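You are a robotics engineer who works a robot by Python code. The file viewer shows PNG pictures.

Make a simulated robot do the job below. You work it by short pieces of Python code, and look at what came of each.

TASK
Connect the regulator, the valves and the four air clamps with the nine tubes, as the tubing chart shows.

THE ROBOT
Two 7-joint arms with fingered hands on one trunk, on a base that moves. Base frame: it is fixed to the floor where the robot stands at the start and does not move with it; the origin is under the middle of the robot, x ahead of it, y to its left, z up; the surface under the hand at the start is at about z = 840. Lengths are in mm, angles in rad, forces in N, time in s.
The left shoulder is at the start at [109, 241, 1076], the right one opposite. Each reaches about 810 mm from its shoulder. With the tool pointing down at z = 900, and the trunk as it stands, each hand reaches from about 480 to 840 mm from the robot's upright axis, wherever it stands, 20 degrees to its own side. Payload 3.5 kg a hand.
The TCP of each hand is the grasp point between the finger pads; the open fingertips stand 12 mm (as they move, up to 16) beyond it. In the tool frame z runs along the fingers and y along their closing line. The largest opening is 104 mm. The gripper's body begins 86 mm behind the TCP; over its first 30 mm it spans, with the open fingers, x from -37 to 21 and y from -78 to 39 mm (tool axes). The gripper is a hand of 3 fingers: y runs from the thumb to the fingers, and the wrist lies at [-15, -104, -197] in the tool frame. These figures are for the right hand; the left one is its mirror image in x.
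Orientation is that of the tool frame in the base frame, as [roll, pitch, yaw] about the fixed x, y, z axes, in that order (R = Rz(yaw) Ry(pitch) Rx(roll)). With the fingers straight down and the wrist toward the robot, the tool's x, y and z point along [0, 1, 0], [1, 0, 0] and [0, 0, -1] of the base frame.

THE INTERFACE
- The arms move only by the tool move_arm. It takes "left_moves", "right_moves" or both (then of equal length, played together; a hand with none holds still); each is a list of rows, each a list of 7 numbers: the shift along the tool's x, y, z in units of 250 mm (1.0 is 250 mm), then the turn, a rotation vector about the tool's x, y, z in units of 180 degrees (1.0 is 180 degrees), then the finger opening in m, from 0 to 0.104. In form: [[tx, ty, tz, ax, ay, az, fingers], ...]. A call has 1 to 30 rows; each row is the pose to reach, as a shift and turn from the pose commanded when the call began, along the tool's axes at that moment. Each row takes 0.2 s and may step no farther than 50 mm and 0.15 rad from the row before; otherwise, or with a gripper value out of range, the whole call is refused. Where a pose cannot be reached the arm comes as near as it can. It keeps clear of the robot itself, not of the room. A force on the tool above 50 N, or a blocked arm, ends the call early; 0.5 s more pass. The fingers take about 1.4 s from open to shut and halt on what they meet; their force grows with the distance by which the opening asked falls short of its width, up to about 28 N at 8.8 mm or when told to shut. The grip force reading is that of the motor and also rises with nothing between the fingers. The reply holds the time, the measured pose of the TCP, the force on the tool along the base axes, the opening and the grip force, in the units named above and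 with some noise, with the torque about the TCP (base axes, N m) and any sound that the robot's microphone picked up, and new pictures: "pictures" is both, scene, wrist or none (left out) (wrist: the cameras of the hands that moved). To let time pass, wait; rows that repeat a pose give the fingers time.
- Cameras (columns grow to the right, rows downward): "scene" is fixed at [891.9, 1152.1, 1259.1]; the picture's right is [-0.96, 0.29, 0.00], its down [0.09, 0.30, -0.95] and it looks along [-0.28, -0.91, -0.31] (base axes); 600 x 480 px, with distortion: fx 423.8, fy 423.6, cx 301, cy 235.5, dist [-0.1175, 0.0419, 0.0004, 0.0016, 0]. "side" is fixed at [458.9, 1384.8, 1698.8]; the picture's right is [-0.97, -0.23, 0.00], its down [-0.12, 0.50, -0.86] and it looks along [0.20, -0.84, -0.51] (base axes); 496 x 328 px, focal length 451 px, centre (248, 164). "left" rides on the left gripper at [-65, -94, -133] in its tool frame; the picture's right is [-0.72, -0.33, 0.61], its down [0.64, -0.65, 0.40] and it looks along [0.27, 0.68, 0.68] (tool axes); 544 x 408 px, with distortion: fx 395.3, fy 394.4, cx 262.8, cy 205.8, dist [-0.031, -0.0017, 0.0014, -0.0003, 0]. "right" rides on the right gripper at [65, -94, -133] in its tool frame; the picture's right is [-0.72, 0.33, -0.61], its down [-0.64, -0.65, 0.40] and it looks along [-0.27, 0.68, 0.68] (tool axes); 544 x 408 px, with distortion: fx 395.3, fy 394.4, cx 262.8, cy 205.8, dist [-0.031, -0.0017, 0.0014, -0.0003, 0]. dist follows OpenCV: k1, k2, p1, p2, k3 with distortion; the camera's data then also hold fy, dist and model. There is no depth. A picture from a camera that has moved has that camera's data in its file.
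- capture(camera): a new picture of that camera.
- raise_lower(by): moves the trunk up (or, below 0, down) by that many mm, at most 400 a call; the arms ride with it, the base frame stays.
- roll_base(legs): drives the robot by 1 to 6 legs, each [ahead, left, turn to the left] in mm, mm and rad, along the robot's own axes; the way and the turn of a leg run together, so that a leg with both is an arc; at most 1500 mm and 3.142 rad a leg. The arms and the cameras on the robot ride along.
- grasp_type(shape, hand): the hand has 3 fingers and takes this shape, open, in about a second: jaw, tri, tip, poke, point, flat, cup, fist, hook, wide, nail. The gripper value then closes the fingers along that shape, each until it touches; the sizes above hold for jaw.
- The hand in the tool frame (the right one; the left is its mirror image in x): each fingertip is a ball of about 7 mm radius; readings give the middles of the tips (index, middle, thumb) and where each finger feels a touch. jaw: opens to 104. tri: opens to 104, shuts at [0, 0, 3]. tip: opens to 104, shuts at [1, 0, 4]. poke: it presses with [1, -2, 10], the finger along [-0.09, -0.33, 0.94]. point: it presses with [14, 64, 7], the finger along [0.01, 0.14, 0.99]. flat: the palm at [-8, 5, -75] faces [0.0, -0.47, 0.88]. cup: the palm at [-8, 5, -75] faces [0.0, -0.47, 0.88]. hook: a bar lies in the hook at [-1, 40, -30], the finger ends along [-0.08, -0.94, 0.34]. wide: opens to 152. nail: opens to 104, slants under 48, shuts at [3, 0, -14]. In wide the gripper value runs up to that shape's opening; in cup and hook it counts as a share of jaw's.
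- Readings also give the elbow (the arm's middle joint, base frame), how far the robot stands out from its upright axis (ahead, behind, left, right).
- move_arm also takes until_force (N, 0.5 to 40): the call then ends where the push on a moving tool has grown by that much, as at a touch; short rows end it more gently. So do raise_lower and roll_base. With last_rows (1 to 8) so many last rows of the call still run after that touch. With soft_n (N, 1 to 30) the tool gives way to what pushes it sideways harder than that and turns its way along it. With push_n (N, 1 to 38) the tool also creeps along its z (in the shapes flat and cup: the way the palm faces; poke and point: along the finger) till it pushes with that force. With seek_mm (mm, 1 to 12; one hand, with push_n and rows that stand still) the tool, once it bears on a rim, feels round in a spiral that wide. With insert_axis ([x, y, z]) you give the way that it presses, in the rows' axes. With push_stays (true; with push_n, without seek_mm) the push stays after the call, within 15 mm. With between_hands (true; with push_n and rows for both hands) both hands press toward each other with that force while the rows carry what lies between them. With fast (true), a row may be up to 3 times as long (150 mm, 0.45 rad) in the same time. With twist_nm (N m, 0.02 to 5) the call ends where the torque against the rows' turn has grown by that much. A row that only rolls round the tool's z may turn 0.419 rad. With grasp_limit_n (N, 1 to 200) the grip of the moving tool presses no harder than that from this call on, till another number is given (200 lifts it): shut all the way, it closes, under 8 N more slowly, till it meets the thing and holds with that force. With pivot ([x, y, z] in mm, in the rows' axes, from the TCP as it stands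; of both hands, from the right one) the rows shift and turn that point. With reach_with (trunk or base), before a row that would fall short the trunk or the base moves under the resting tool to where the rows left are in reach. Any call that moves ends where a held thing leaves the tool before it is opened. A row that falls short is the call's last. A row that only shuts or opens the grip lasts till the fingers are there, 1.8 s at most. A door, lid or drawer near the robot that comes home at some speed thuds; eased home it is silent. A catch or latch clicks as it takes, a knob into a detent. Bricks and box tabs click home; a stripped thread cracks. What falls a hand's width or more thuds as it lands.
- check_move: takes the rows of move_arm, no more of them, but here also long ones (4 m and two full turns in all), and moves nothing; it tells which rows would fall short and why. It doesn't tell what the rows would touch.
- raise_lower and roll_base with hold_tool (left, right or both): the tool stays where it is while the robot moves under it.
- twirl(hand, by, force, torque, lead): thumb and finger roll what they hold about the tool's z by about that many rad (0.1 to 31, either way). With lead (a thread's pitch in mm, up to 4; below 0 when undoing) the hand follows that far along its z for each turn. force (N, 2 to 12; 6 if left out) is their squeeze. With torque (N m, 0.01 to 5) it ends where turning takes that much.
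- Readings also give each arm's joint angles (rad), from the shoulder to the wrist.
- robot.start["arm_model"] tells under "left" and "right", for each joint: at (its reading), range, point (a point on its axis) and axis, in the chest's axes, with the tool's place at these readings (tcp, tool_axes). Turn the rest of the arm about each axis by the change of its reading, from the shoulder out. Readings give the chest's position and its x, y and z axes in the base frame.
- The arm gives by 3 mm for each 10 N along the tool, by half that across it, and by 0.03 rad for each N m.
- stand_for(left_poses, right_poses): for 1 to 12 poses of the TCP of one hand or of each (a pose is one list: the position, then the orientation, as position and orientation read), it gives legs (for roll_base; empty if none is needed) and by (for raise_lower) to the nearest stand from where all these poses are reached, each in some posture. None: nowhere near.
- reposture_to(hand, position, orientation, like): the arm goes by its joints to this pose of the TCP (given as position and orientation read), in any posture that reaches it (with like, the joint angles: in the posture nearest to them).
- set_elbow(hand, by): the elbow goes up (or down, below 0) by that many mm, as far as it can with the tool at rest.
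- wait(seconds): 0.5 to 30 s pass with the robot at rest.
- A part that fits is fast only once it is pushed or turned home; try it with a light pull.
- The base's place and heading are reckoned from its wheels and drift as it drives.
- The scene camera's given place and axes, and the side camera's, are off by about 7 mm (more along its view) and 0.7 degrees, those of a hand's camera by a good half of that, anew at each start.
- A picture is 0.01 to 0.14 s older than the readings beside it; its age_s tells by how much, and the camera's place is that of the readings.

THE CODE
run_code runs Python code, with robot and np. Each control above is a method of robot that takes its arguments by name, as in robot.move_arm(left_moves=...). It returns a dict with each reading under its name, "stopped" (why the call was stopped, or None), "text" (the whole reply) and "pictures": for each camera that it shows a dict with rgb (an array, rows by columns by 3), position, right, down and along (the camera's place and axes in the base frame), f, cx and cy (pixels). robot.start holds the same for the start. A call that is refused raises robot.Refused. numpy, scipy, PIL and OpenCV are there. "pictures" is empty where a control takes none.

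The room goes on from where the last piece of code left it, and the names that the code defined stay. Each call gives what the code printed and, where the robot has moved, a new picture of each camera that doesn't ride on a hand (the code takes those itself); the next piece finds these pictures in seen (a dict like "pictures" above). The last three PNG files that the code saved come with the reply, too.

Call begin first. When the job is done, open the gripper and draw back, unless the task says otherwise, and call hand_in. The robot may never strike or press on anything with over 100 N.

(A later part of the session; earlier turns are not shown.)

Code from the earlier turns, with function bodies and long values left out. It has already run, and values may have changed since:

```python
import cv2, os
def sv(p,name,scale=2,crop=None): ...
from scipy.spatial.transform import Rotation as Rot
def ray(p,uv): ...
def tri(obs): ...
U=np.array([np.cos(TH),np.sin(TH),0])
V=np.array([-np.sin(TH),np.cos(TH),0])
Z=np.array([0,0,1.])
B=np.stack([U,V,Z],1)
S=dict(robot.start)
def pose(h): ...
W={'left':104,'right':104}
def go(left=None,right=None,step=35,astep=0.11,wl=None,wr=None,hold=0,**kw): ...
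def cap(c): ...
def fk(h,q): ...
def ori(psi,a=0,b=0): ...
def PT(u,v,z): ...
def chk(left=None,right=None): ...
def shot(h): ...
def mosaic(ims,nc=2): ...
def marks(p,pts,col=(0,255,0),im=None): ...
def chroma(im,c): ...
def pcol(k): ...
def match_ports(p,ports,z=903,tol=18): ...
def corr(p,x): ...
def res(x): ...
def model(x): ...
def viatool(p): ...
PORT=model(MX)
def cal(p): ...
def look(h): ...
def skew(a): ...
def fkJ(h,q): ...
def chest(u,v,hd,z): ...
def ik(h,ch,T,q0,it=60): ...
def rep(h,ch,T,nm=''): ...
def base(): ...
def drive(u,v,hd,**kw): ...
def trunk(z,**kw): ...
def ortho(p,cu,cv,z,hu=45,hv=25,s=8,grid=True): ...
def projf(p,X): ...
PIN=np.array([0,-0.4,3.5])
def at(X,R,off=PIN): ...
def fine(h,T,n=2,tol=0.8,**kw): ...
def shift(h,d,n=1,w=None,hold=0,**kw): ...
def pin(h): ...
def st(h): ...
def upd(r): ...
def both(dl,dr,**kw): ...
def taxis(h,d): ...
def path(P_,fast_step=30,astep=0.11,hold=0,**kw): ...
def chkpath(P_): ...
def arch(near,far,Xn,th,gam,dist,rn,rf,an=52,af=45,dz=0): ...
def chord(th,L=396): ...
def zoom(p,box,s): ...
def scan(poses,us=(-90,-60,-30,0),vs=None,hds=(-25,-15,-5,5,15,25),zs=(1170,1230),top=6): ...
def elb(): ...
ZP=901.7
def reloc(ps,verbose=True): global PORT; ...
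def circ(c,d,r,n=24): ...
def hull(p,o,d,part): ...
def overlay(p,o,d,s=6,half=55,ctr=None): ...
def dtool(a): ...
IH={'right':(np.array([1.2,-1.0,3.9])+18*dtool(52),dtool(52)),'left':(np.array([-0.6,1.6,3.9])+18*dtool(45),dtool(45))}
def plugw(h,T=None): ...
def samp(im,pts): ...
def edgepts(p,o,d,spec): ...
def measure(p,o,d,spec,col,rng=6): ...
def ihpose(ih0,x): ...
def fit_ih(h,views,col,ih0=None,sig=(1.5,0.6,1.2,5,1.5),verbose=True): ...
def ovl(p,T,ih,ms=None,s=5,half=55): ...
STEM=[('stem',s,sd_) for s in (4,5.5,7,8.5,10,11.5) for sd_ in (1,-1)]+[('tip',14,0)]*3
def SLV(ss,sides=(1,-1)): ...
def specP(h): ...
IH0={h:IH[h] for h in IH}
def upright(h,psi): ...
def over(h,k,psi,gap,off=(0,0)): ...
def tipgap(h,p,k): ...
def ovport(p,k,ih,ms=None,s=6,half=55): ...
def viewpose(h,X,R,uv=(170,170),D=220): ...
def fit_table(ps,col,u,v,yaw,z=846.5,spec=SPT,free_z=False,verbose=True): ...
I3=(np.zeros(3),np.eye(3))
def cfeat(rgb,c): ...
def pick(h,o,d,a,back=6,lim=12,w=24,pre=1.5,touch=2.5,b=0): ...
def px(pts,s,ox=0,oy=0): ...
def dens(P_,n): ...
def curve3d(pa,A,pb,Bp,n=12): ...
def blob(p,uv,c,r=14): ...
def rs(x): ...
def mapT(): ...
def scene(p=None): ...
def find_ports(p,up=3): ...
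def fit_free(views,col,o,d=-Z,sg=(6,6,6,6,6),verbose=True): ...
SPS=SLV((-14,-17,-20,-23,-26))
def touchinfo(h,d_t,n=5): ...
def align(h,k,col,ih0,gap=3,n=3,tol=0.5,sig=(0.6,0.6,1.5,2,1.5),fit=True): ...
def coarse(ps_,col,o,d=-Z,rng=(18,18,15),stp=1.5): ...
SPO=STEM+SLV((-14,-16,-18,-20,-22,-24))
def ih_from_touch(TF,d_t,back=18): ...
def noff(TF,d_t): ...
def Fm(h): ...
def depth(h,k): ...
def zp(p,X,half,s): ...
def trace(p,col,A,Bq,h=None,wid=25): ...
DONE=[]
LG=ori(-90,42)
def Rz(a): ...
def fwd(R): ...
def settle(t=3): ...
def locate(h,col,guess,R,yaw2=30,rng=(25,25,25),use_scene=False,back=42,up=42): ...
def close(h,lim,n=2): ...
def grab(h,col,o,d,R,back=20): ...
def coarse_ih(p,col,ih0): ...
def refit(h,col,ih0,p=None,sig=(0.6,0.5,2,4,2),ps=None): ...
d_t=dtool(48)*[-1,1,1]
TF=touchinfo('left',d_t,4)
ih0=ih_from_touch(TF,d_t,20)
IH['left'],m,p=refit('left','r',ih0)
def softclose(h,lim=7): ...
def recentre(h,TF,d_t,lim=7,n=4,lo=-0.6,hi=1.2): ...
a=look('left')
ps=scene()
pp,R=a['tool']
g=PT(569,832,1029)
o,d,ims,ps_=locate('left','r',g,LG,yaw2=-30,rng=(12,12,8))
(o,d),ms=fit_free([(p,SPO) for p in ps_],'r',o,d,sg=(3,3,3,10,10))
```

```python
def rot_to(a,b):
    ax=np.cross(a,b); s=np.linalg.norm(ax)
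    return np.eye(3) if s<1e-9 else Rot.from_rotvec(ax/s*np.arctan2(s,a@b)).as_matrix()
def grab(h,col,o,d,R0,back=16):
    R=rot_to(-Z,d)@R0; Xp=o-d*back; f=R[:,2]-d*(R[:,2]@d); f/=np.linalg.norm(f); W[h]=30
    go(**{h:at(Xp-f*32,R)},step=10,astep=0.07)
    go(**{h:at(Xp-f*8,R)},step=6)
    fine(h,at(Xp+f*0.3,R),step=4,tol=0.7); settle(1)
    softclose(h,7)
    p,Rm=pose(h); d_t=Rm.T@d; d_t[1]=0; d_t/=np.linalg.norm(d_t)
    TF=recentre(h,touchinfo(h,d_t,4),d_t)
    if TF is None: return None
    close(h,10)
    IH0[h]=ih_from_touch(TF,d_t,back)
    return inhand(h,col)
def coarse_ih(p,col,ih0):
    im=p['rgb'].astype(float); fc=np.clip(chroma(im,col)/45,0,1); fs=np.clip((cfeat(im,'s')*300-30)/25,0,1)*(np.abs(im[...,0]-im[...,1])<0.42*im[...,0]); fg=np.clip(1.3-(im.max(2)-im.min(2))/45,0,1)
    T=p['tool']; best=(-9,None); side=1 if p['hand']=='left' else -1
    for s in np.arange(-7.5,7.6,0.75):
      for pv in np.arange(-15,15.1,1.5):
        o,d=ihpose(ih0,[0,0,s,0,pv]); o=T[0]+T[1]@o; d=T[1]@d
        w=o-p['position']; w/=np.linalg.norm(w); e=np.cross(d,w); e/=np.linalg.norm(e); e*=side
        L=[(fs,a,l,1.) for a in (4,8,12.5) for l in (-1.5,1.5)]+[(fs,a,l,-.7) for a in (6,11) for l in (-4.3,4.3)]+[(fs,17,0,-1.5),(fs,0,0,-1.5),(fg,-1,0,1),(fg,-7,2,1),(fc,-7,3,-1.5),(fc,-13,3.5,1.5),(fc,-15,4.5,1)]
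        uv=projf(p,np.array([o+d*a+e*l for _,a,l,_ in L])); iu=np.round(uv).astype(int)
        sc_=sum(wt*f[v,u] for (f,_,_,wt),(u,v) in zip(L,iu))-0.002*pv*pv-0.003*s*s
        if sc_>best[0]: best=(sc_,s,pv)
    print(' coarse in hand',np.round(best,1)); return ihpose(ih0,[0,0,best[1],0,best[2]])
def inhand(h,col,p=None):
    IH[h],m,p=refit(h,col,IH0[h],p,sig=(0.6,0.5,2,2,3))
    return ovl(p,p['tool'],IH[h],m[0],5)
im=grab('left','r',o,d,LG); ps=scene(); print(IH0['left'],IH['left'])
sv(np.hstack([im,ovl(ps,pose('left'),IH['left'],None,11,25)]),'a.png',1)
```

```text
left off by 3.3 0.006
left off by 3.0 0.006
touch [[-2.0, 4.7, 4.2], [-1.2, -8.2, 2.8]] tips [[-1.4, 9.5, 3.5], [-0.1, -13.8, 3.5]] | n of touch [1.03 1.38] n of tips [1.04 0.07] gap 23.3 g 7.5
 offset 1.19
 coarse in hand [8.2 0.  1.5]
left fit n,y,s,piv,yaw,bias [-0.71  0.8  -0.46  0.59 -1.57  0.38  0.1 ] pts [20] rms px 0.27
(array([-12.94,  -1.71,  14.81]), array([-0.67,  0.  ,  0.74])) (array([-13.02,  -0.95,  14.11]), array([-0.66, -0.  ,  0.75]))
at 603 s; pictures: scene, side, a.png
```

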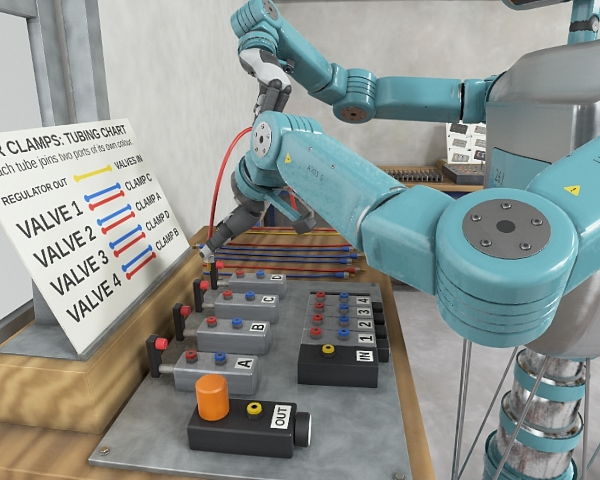

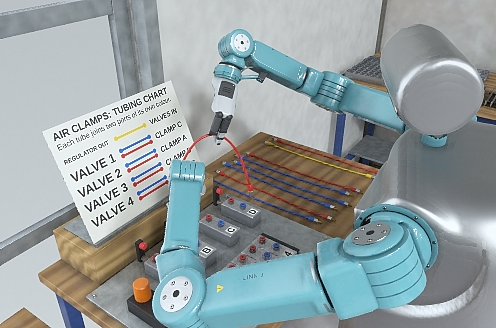

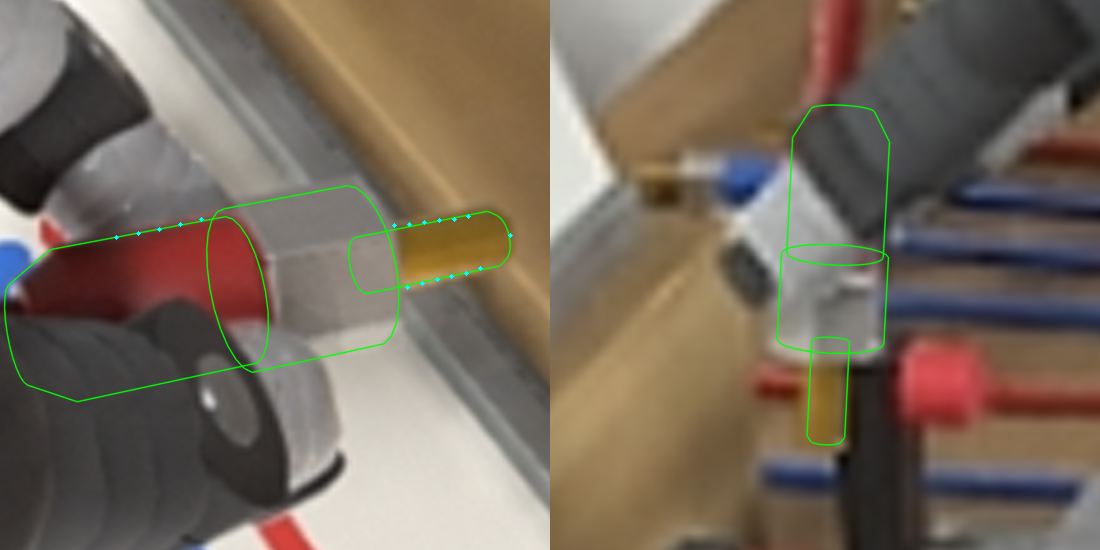

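```python
reloc(ps_+[look('left')])
T=over('left','Br',-90,14)
go(left=T,right=at(PT(535,735,1122),pose('right')[1]),step=10,astep=0.06,until_force=3)
def align(h,k,col,gap=3,n=3,tol=0.6):
    for i in range(n):
        p=look(h)
        if i==0: IH[h],m=fit_ih(h,[(p,p['tool'],specP(h))],col,IH[h],(0.5,0.5,1,1.5,2))
        o,d=plugw(h,p['tool']); tip=o+14*d
        m=match_ports(p,{kk:v for kk,v in PORT.items() if kk not in DONE},ZP,tol=5)
        ks=[kk for kk in m if np.linalg.norm(PORT[kk]-PORT[k])<125]
        dl=np.zeros(3)
        if ks:
            A=np.eye(3)*0.3;b_=np.zeros(3)
            for kk in ks:
                oo,v=ray(p,m[kk]); M=np.eye(3)-np.outer(v,v); w=(3 if kk==k else 1)/max(1,np.linalg.norm(PORT[kk]-PORT[k])/45)
                A+=w*M; b_+=w*M@(oo-PORT[kk])
            dl=np.linalg.solve(A,b_)
        e=PORT[k]+dl+Z*gap-tip
        print(' align err',B.T@e,'dl',B.T@dl,ks,'axis',(B.T@d)[:2])
        p['dl']=dl
        if np.linalg.norm(e[:2])<tol and abs(e[2])<1.5: break
        if i<n-1: shift(h,e*(1 if i==0 else 0.8),n=max(1,int(np.linalg.norm(e)/4)+1))
    return p,e
p,e=align('left','Br','r',gap=3,n=5)
ps=scene(); ps['T']=p['tool']
sv(np.hstack([ovport(p,'Br',IH['left'],s=6),ovport(ps,'Br',IH['left'],s=22,half=15)]),'a.png',1); st('left')
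```

```text
map shift [-6.39  4.41] mrad 5.2
  left {'1r': [-0.2, 0.2], '2r': [-0.1, 0.1], '3r': [-0.1, 0.0], '4r': [-0.2, -0.0], 'Br': [0.0, 0.7], 'Cr': [-0.0, 0.8], 'Bb': [-0.0, 0.5], 'Cb': [-0.0, 0.3]}
  left {'Cr': [0.0, -0.8], 'Br': [-0.3, -0.4], 'Dr': [0.6, -2.0], 'Cb': [0.1, -1.2], 'Bb': [-0.3, -0.6], 'Db': [0.5, -2.0]}
  left {'Cr': [0.3, -0.0], 'Br': [0.3, 0.4], 'Dr': [0.5, -0.8], 'Db': [0.4, -0.7], 'Cb': [0.3, -0.2], 'Bb': [0.2, 0.4]}
left fit n,y,s,piv,yaw,bias [ 0.15 -0.21 -0.17  0.56 -1.47  0.12  0.22] pts [20] rms px 0.15
 align err [ -0.99  -0.92 -10.2 ] dl [-0.06  0.1   0.26] ['Cr', 'Br', 'Cb', 'Bb'] axis [0.01 0.03]
 align err [-0.1  -0.    0.44] dl [-0.13 -0.02  0.51] ['Cr', 'Br', 'Cb', 'Bb'] axis [0.01 0.03]
left pin [593.62 779.16 934.89] F [-0.34  0.29  0.5 ] w 6.0 g 9.5 tips [[-0.8, 9.5, 4.2], [-0.4, -12.5, 2.8]] touch [[-0.6, 6.5, 4.4], None, [-1.0, -7.1, 2.7]]
at 612 s; pictures: scene, side, a.png
```

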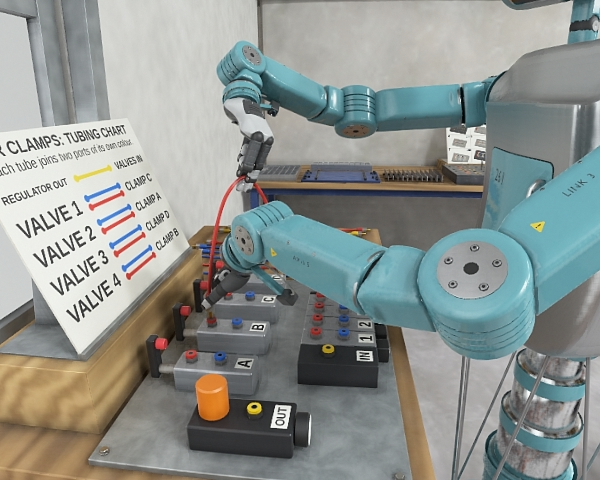

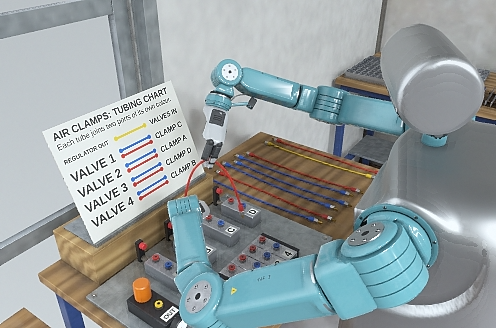

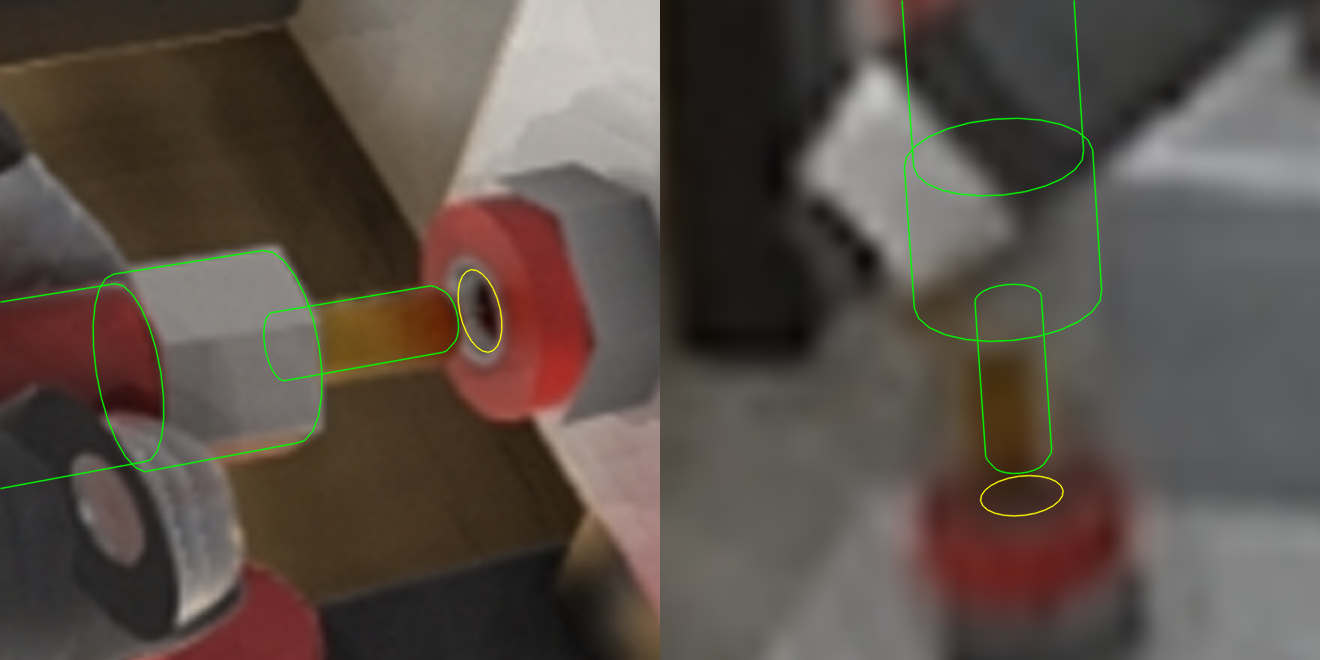

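```python
def stage1(h,k,fmax=5,nmax=9):
    shift(h,[0,0,0],hold=3); F0=Fm(h)
    for i in range(nmax):
        r=shift(h,-Z*(2 if i==0 else 1.5),n=1,hold=3); f=Fm(h)-F0
        print(' ',i,'tip',depth(h,k),'F',f,'gap',round(S[h+'_fingertips'][0][1]-S[h+'_fingertips'][2][1],1))
        if f[2]>fmax or np.hypot(f[0],f[1])>2.5 or r['stopped']: break
    p=look(h); return ovport(p,k,IH[h],s=5)
shift('left',-U*0.3,n=1)
im=stage1('left','Br')
sv(im,'a.png',1)
```

```text
0 tip [ 1.14  1.83 -0.64] F [-0.08  0.03  0.37] gap 22.0
  1 tip [-0.42  1.94 -1.44] F [ 0.03 -0.08  0.37] gap 22.0
  2 tip [ 0.81  1.59 -2.94] F [-0.12 -0.35  1.12] gap 22.0
  3 tip [ 0.62  1.1  -2.95] F [-0.21 -0.54  2.81] gap 22.0
  4 tip [-0.2   0.22 -2.85] F [-0.25 -0.46  3.32] gap 22.0
  5 tip [ 0.55  0.38 -5.74] F [-0.   -0.38  4.19] gap 21.6
  6 tip [ 0.79  0.89 -6.84] F [-0.47 -0.05  5.  ] gap 21.6
  7 tip [ 0.4   0.23 -7.14] F [-0.58  0.26  5.34] gap 21.6
at 621 s; pictures: scene, side, a.png
```

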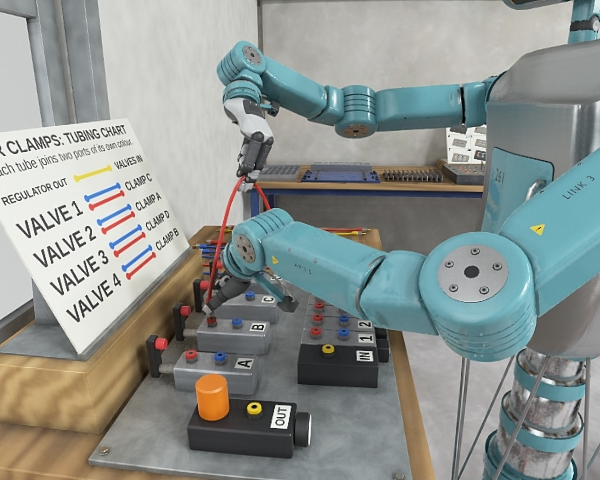

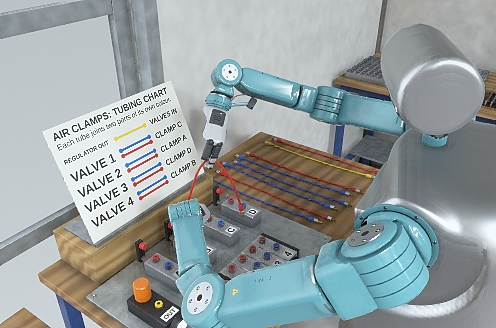

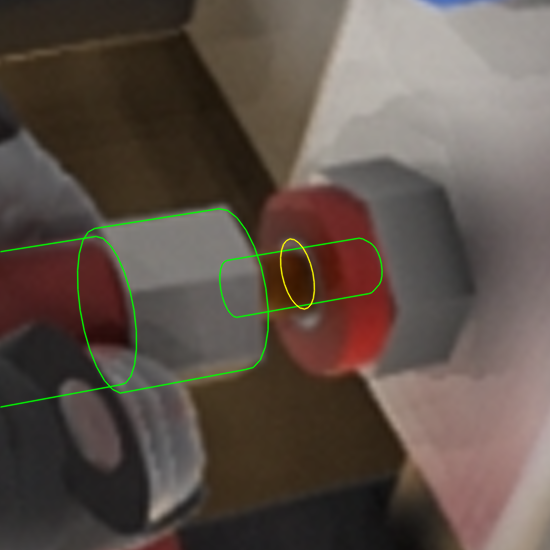

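```python
shift('right',-Z*10+U*5+V*5,n=3)
def push(h,k,F0=np.zeros(3),fmax=15,nmax=9,lat=3.5,stp=1.5):
    snap=False; after=0
    for i in range(nmax):
        r=shift(h,-Z*stp,n=1,hold=3); f=Fm(h)-F0
        snap|='snap' in r['text']
        print(' ',i,'tip',depth(h,k),'F',f,'gap',round(S[h+'_fingertips'][0][1]-S[h+'_fingertips'][2][1],1))
        if snap:
            after+=1
            if after>1: break
        if f[2]>fmax or np.hypot(f[0],f[1])>lat or r['stopped']: break
    return snap
sn=push('left','Br'); p=look('left'); print(sn)
sv(ovl(p,I3,(PORT['Br'],-Z),None,5),'a.png',1)
```

```text
0 tip [ 0.39  0.25 -7.54] F [0.5  1.65 6.17] gap 20.8
  1 tip [ 0.31  0.43 -9.25] F [-0.46  1.    7.62] gap 20.8
  2 tip [ 0.88  0.14 -9.74] F [-0.49  2.05 10.11] gap 22.3
  3 tip [  0.79  -1.2  -10.34] F [-0.17  0.91 10.33] gap 22.3
  4 tip [  0.45  -1.43 -10.85] F [-0.32  1.46 11.52] gap 22.3
  5 tip [  1.96  -0.28 -11.54] F [-0.53  2.9  12.56] gap 21.1
  6 tip [  2.36  -0.52 -12.04] F [-1.93  3.71 14.73] gap 21.1
False
at 630 s; pictures: scene, side, a.png
```

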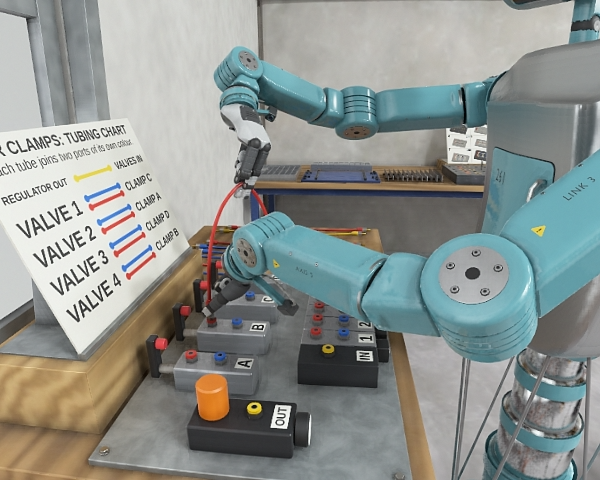

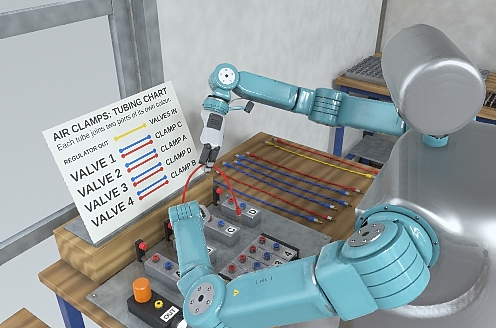

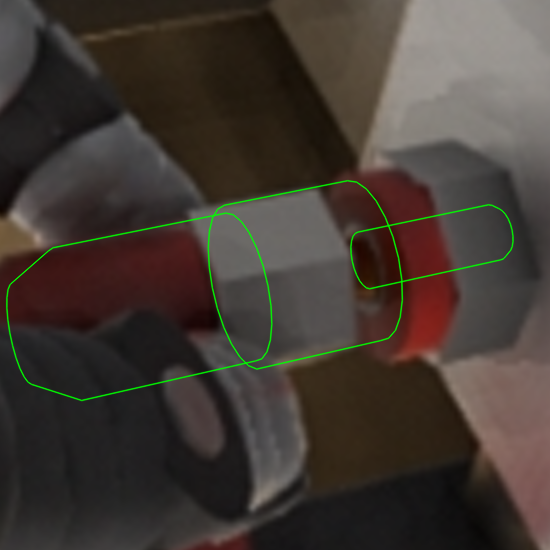

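```python
def push(h,k,F0=np.zeros(3),fmax=19,nmax=12,lat=6,stp=1.5):
    snap=False; after=0; f=Fm(h)-F0
    for i in range(nmax):
        side=(U*f[0]+V*f[1])*0.4 if np.hypot(f[0],f[1])>0.7 else np.zeros(3)
        r=shift(h,-Z*(stp if np.hypot(f[0],f[1])<2.5 else 0.3)+side,n=1,hold=3); f=Fm(h)-F0
        snap|='snap' in r['text']
        print(' ',i,'tip',depth(h,k),'F',f,'gap',round(S[h+'_fingertips'][0][1]-S[h+'_fingertips'][2][1],1))
        if snap:
            after+=1
            if after>1: break
        if f[2]>fmax or np.hypot(f[0],f[1])>lat or r['stopped']: break
    return snap
shift('left',[0,0,0],hold=3)
sn=push('left','Br'); p=look('left'); print(sn)
sv(ovl(p,I3,(PORT['Br'],-Z),None,5),'a.png',1)
```

```text
>> heard: snap
  0 tip [  0.72   0.67 -15.34] F [0.   0.75 9.45] gap 22.0
  1 tip [  0.76   1.02 -15.75] F [-0.7   0.15 12.3 ] gap 22.0
True
at 633 s; pictures: scene, side, a.png
```

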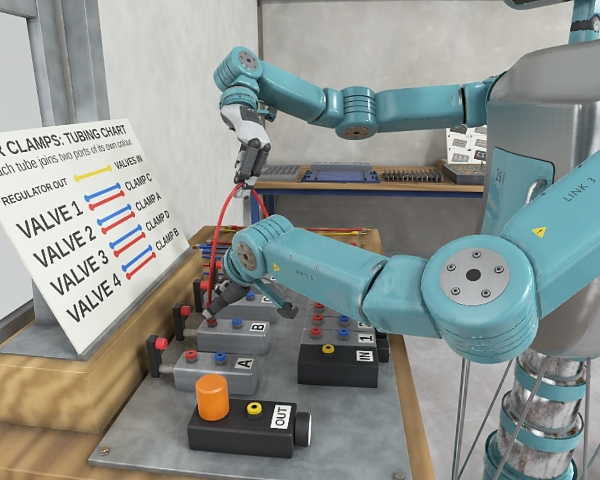

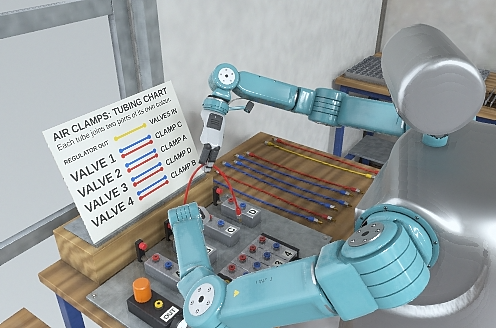

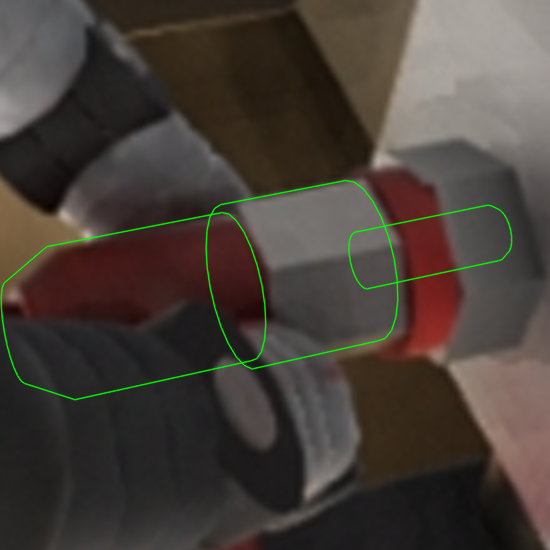

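```python
def release(h,back=45,up=25):
    shift(h,Z*5,n=2,hold=1); shift(h,[0,0,0],w=26,hold=1)
    f=fwd(pose(h)[1]); shift(h,-f*18+Z*8,n=3,until_force=5); shift(h,-f*(back-18)+Z*(up-8),n=4)
release('left',60,30); DONE=['Br']
go(left=at(PT(400,790,1010),LG),step=15)
go(right=at(PT(505,728,1108),pose('right')[1]),step=8,until_force=3)
go(left=at(PT(385,720,1015),LG),step=15)
settle(5)
a=look('left'); ps=scene(); elb()
sv(np.hstack([cv2.resize(a['rgb'].astype(np.uint8),(800,600)),zoom(ps,(180,140,380,340),3)]),'a.png',1)
```

```text
STOPPED: stopped in row 5 (right hand): the force on the tool changed by as much as was asked; the commanded pose now lies on the row's line, as far along as the tool got
right off by 7.1 0.003
elbows [ 203.01 1068.09 1052.  ] [ 344.7   432.32 1213.9 ]
at 650 s; pictures: scene, side, a.png
```

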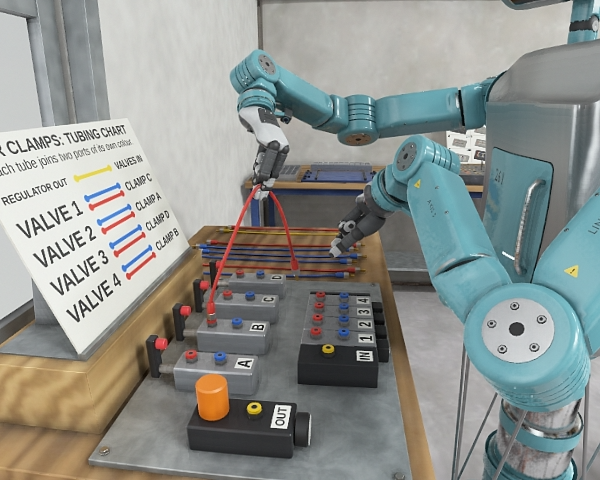

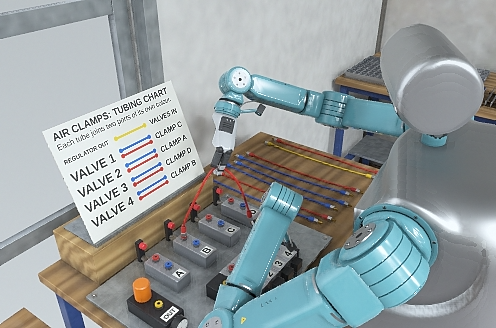

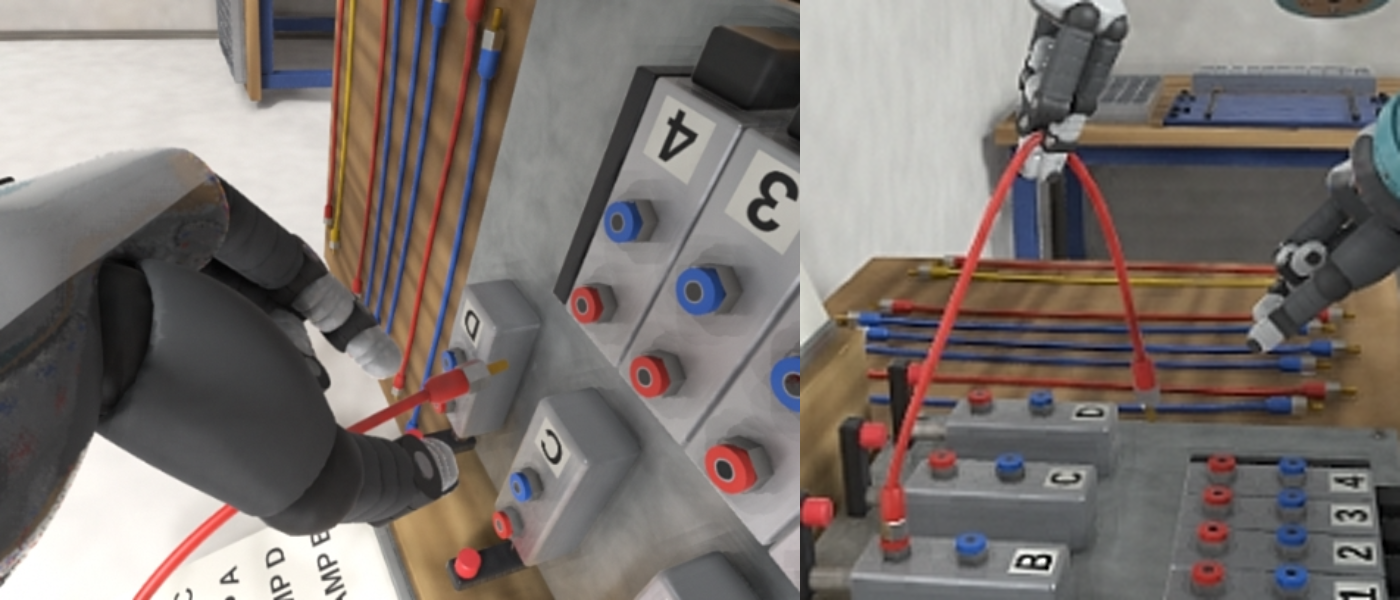

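```python
shift('right',U*6+V*4-Z*6,n=3)
g,e=tri([(a,px([(478,375)],800/544)[0]),(ps,px([(1147,397)],3,800)[0]+[180,140])]); g=g-Z*12+U*6+V*4; print(B.T@g,e)
def locate(h,col,guess,R,yaw2=30,rng=(20,20,16),use_scene=False,back=42,up=42):
    ps_=[]
    for Ri in (Rz(yaw2)@R,R):
        go(**{h:at(guess+Z*(16+up)-fwd(Ri)*back-Ri[:,1]*18,Ri)},step=12,astep=0.07)
        settle(2.5); ps_.append(look(h))
    o=coarse(ps_,col,guess,rng=rng,stp=2.0)
    views=[(p,SPO) for p in ps_]
    if use_scene: views.append((scene(),SPS))
    (o,d),ms=fit_free(views,col,o,sg=(3,3,3,6,6),verbose=False)
    (o,d),ms=fit_free(views,col,o,d,sg=(3,3,3,10,10))
    ims=[ovl(p,I3,(o,d),m,4,55) if p['f']<400 else ovl(p,I3,(o,d),m,11,20) for (p,_),m in zip(views,ms)]
    return o,d,ims,ps_
o,d,ims,ps_=locate('left','r',g,LG,yaw2=30)
sv(np.hstack(ims),'a.png',1)
```

```text
[465.76 659.03 927.45] [0.41214657756835604, 0.4121465775681463]
coarse [467.76 661.03 927.45] score 10.4
plug [465.43 660.54 932.43] dir [-0.12 -0.1  -0.99] pts [27, 25] rms 0.21 sd [0.17 0.13 0.15 0.62 0.26]
at 662 s; pictures: scene, side, a.png
```

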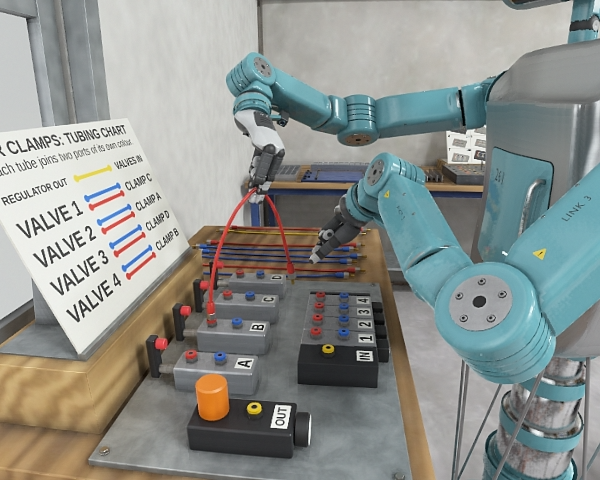

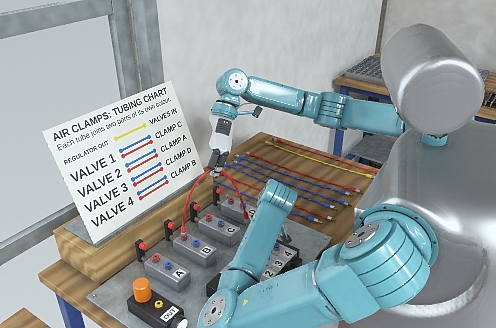

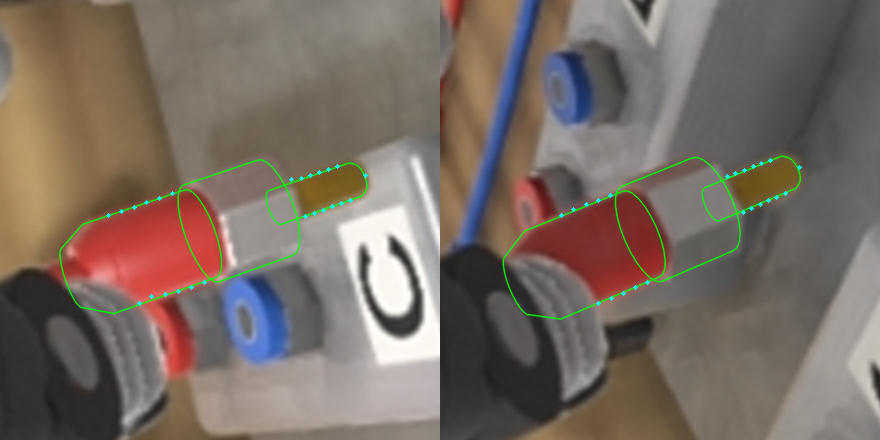

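```python
im=grab('left','r',o,d,LG)
reloc(ps_)
T=over('left','4r',-90,14)
go(left=T,right=at(PT(484,712,1060),pose('right')[1]),step=8,astep=0.06,until_force=3)
p,e=align('left','4r','r',gap=3,n=5)
ps=scene(); ps['T']=p['tool']
sv(np.hstack([im,ovport(p,'4r',IH['left'],s=5),ovport(ps,'4r',IH['left'],s=11,half=25)]),'a.png',1); st('left')
```

```text
left off by 3.5 0.006
touch [[0.1, 5.0, 5.2], [-0.3, -8.3, 4.2]] tips [[-1.2, 10.1, 4.9], [-0.1, -13.2, 2.8]] | n of touch [-1.22 -0.21] n of tips [-0.04  0.54] gap 23.3 g 3.3
 offset -1.13
touch [[-0.8, 6.7, 3.8], [-0.2, -5.8, 3.0]] tips [[-1.7, 12.3, 3.7], [-0.1, -11.3, 2.6]] | n of touch [0.33 0.54] n of tips [1.14 0.67] gap 23.6 g 6.4
 offset -0.08
 coarse in hand [10.4  2.2 -3. ]
left fit n,y,s,piv,yaw,bias [ 0.06 -0.03 -1.14 -0.2   1.02  0.07  0.42] pts [20] rms px 0.15
map shift [-5.98  5.77] mrad 7.0
  left {'4r': [0.3, 0.5], '3r': [0.4, 0.5], 'Dr': [0.7, 0.2], 'Db': [0.5, 0.2], '4b': [0.3, 0.5], 'Cb': [0.5, 0.5]}
  left {'4r': [0.0, -0.7], '3r': [0.0, -0.6], 'Cr': [0.9, -0.8], '4b': [-0.1, -0.7], 'Cb': [0.9, -1.0]}
right off by 3.8 0.002
left fit n,y,s,piv,yaw,bias [ 0.    0.03 -0.48  1.15 -3.84  0.45  0.31] pts [20] rms px 0.34
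 align err [ -1.44  -0.51 -12.02] dl [-0.46 -0.89  0.44] ['4r', '3r', '4b', '3b'] axis [0.02 0.06]
 align err [-0.13 -0.74 -0.26] dl [-0.42 -0.77  0.72] ['4r', '3r', '4b', '3b'] axis [0.02 0.07]
 align err [-0.17 -0.68 -0.26] dl [-0.45 -0.83  0.77] ['4r', '3r', '4b', '3b'] axis [0.02 0.07]
 align err [-0.2   0.61  0.82] dl [-0.75 -1.08  0.18] ['3r', '4b', '3b'] axis [0.02 0.07]
 align err [-0.62 -0.22  0.39] dl [-0.06 -0.36  0.15] ['3r', '4b', '3b'] axis [0.02 0.07]
left pin [411.82 663.5  935.29] F [-0.18 -0.08  0.4 ] w 7.5 g 10.2 tips [[-1.7, 12.3, 3.7], [-0.1, -11.3, 2.6]] touch [[0.4, 6.8, 4.2], None, [0.0, -6.3, 3.1]]
at 705 s; pictures: scene, side, a.png
```

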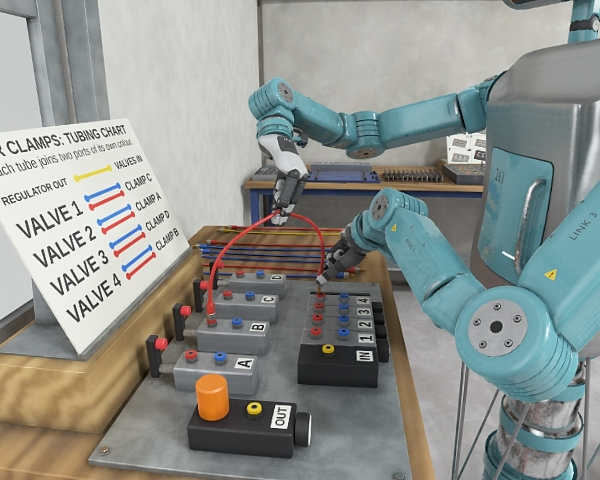

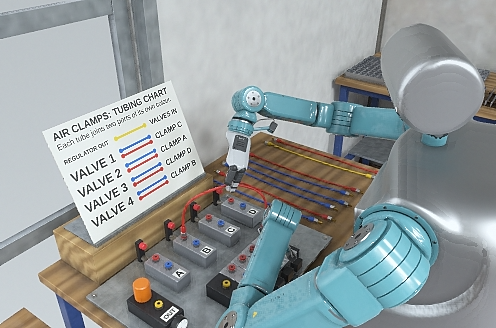

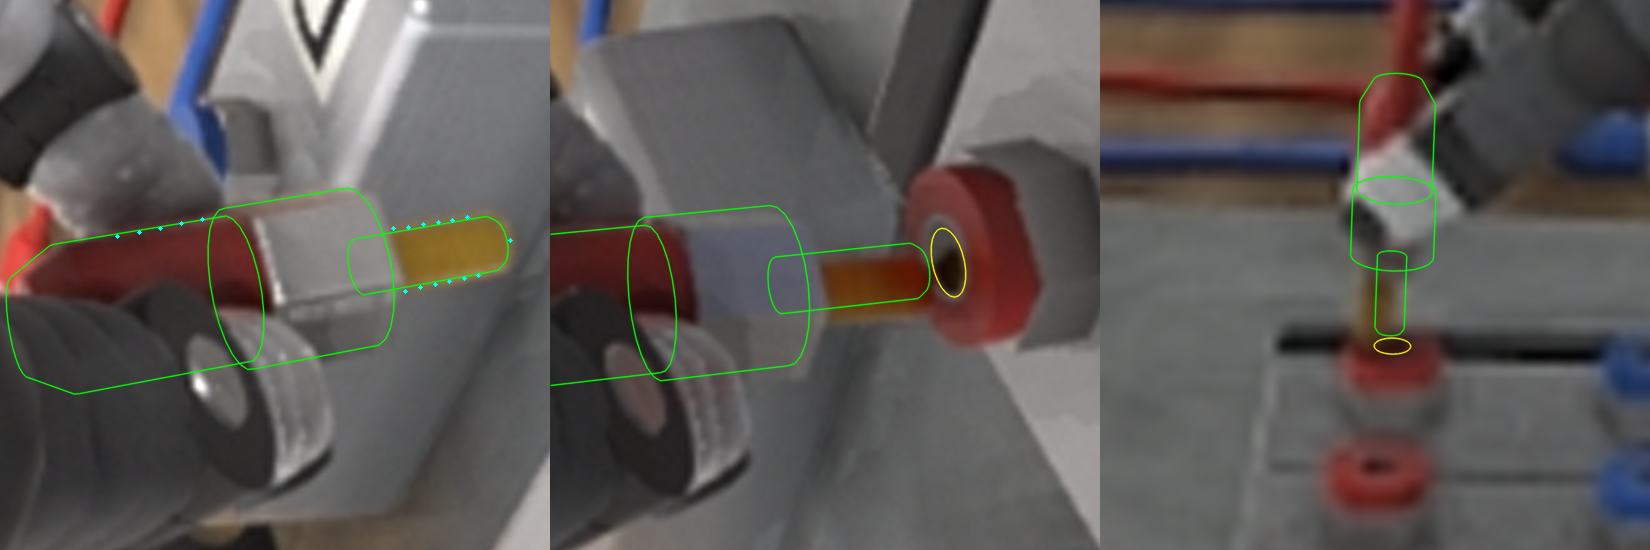

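```python
shift('left',Z*6,n=2)
shift('right',Z*16+U*5+V*3,n=4,until_force=3)
def coarse_ih(p,col,ih0,ax=4,sr=7.5):
    im=p['rgb'].astype(float); fc=np.clip(chroma(im,col)/45,0,1); fs=np.clip((cfeat(im,'s')*300-25)/25,0,1)*(np.abs(im[...,0]-im[...,1])<0.5*im[...,0]); fg=np.clip(1.3-(im.max(2)-im.min(2))/45,0,1)
    T=p['tool']; best=(-9,None); side=1 if p['hand']=='left' else -1
    for s in np.arange(-sr,sr+.1,0.75):
      for pv in np.arange(-18,18.1,1.5):
        x=[0,0,s,0,0]; x[ax]=pv
        o,d=ihpose(ih0,x); o=T[0]+T[1]@o; d=T[1]@d
        w=o-p['position']; w/=np.linalg.norm(w); e=np.cross(d,w); e/=np.linalg.norm(e); e*=side
        L=[(fs,a,l,1.) for a in (4,8,12.5) for l in (-1.5,1.5)]+[(fs,a,l,-.7) for a in (6,10) for l in (-4.3,4.3)]+[(fs,17,0,-1.),(fs,0,0,-1.5),(fg,-1,0,1),(fg,-7,2,1),(fc,-7,3,-1.5),(fc,-13,3.5,1.5),(fc,-15,4.5,1)]
        uv=projf(p,np.array([o+d*a+e*l for _,a,l,_ in L])); iu=np.round(uv).astype(int)
        sc_=sum(wt*f[v,u] for (f,_,_,wt),(u,v) in zip(L,iu))-0.002*pv*pv-0.003*s*s
        if sc_>best[0]: best=(sc_,x)
    return ihpose(ih0,best[1])
def ihpose(ih0,x):
    o0,d0=ih0; y=np.array([0,1.,0]); n=np.cross(y,d0); n/=np.linalg.norm(n)
    d=d0+np.tan(np.radians(x[3]))*n+np.tan(np.radians(x[4]))*y; d/=np.linalg.norm(d)
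    L=(o0-PIN)@d0
    c=o0-L*d0+x[0]*n+x[1]*y
    return c+(L+x[2])*d,d
def track(h,col,p=None,verbose=False):
    """after the grasp the plug mainly pivots about the pinch line"""
    p=p or look(h); i1=coarse_ih(p,col,IHG[h],3,0.75)
    IH[h],m=fit_ih(h,[(p,p['tool'],specP(h))],col,i1,(0.4,0.35,0.5,4,0.7),verbose=verbose)
    d0,d=IHG[h][1],IH[h][1]
    print(' pivot since grasp',round(np.degrees(np.arctan2(np.cross(d0,d)[1],d0@d)),1),'pts',len(m[0]))
    return p,m
IHG={'left':ihpose(IH0['left'],[0.06,-0.03,1.1,-0.2,-2.0])}
settle(1); p,m=track('left','r',verbose=True); ps=scene(); ps['T']=p['tool']
settle(3); p2,m2=track('left','r',verbose=True)
sv(np.hstack([ovport(p,'4r',IH['left'],m[0],s=5),ovport(ps,'4r',IH['left'],s=11,half=25)]),'a.png',1); st('left')
```

```text
left fit n,y,s,piv,yaw,bias [-0.22 -0.11  1.47 -0.06 -0.78  0.57  0.43] pts [20] rms px 0.22
 pivot since grasp 8.9 pts 20
left fit n,y,s,piv,yaw,bias [-0.21 -0.08  0.81  0.94 -0.73  0.5   0.44] pts [20] rms px 0.18
 pivot since grasp 8.4 pts 20
left pin [411.03 664.9  941.19] F [0.46 0.19 0.5 ] w 7.5 g 10.0 tips [[-1.7, 12.3, 3.7], [-0.1, -11.3, 2.6]] touch [[0.1, 6.2, 3.5], None, [0.2, -5.4, 3.4]]
at 717 s; pictures: scene, side, a.png
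```

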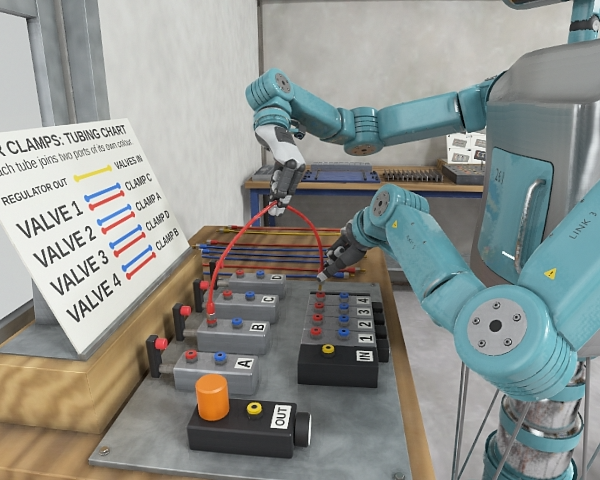

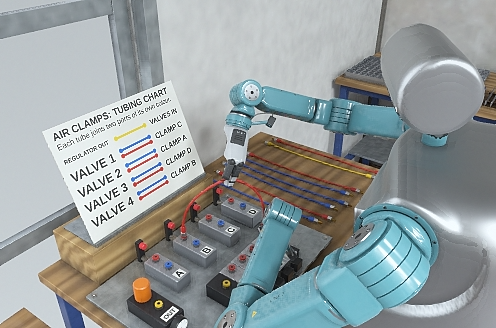

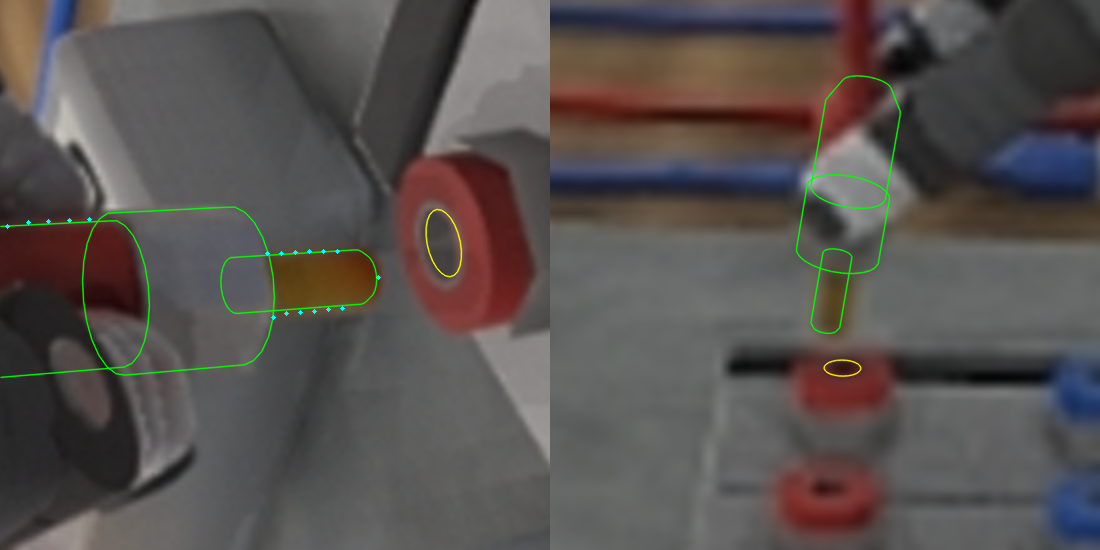

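```python
def track(h,col,p=None,verbose=False,ps=None):
    p=p or look(h); i1=coarse_ih(p,col,IHG[h],3,0.75)
    views=[(p,p['tool'],specP(h))]+([(ps,p['tool'],STEM[2:-3])] if ps is not None else [])
    IH[h],m=fit_ih(h,views,col,i1,(0.4,0.35,0.6,4,1.2),verbose=verbose)
    d0,d=IHG[h][1],IH[h][1]
    p['piv']=round(np.degrees(np.arctan2(np.cross(d0,d)[1],d0@d)),1); p['npts']=[len(x) for x in m]
    return p,m
def portfix(p,k):
    m=match_ports(p,{kk:v for kk,v in PORT.items() if kk not in DONE},ZP,tol=5)
    ks=[kk for kk in m if np.linalg.norm(PORT[kk]-PORT[k])<125]
    A=np.eye(3)*0.3;b_=np.zeros(3)
    for kk in ks:
        oo,v=ray(p,m[kk]); M=np.eye(3)-np.outer(v,v); w=(3 if kk==k else 1)/max(1,np.linalg.norm(PORT[kk]-PORT[k])/45)
        A+=w*M; b_+=w*M@(oo-PORT[kk])
    return np.linalg.solve(A,b_),ks
def align(h,k,col,gap=3.5,n=4,tol=0.7):
    for i in range(n):
        p,m=track(h,col)
        o,d=plugw(h,p['tool']); tip=o+14*d
        dl,ks=portfix(p,k)
        e=PORT[k]+dl+Z*gap-tip
        print(' align err',B.T@e,'dl',B.T@dl,ks,'axis',(B.T@d)[:2],'piv',p['piv'],p['npts'])
        p['dl']=dl; p['ms']=m[0]
        if np.linalg.norm(e[:2])<tol and abs(e[2])<1.5: break
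        if i<n-1: shift(h,e*(1 if i==0 else 0.8),n=max(1,int(np.linalg.norm(e)/4)+1))
    return p,e
go(left=over('left','4r',-90,9),step=5,astep=0.05)
p,e=align('left','4r','r')
ps=scene(); ps['T']=p['tool']
sv(np.hstack([ovport(p,'4r',IH['left'],p['ms'],s=5),ovport(ps,'4r',IH['left'],s=11,half=25)]),'a.png',1); st('left')
```

```text
align err [ 1.61 -0.92 -6.92] dl [-0.68 -0.59 -0.  ] ['4r', '3r', '4b', '3b'] axis [0.   0.02] piv 8.5 [20]
 align err [-1.12  1.48  0.54] dl [-0.8  -1.01 -0.07] ['3r', '4b', '3b'] axis [-0.01  0.01] piv 8.1 [20]
 align err [-0.55  0.27  0.24] dl [-0.7  -0.92  0.21] ['3r', '4b', '3b'] axis [-0.01  0.01] piv 8.1 [20]
left pin [413.16 662.88 938.06] F [-0.44 -0.51  0.5 ] w 7.5 g 10.1 tips [[-1.7, 12.3, 3.7], [-0.1, -11.3, 2.6]] touch [[0.4, 6.8, 4.2], None, [0.9, -6.8, 3.2]]
at 724 s; pictures: scene, side, a.png
```

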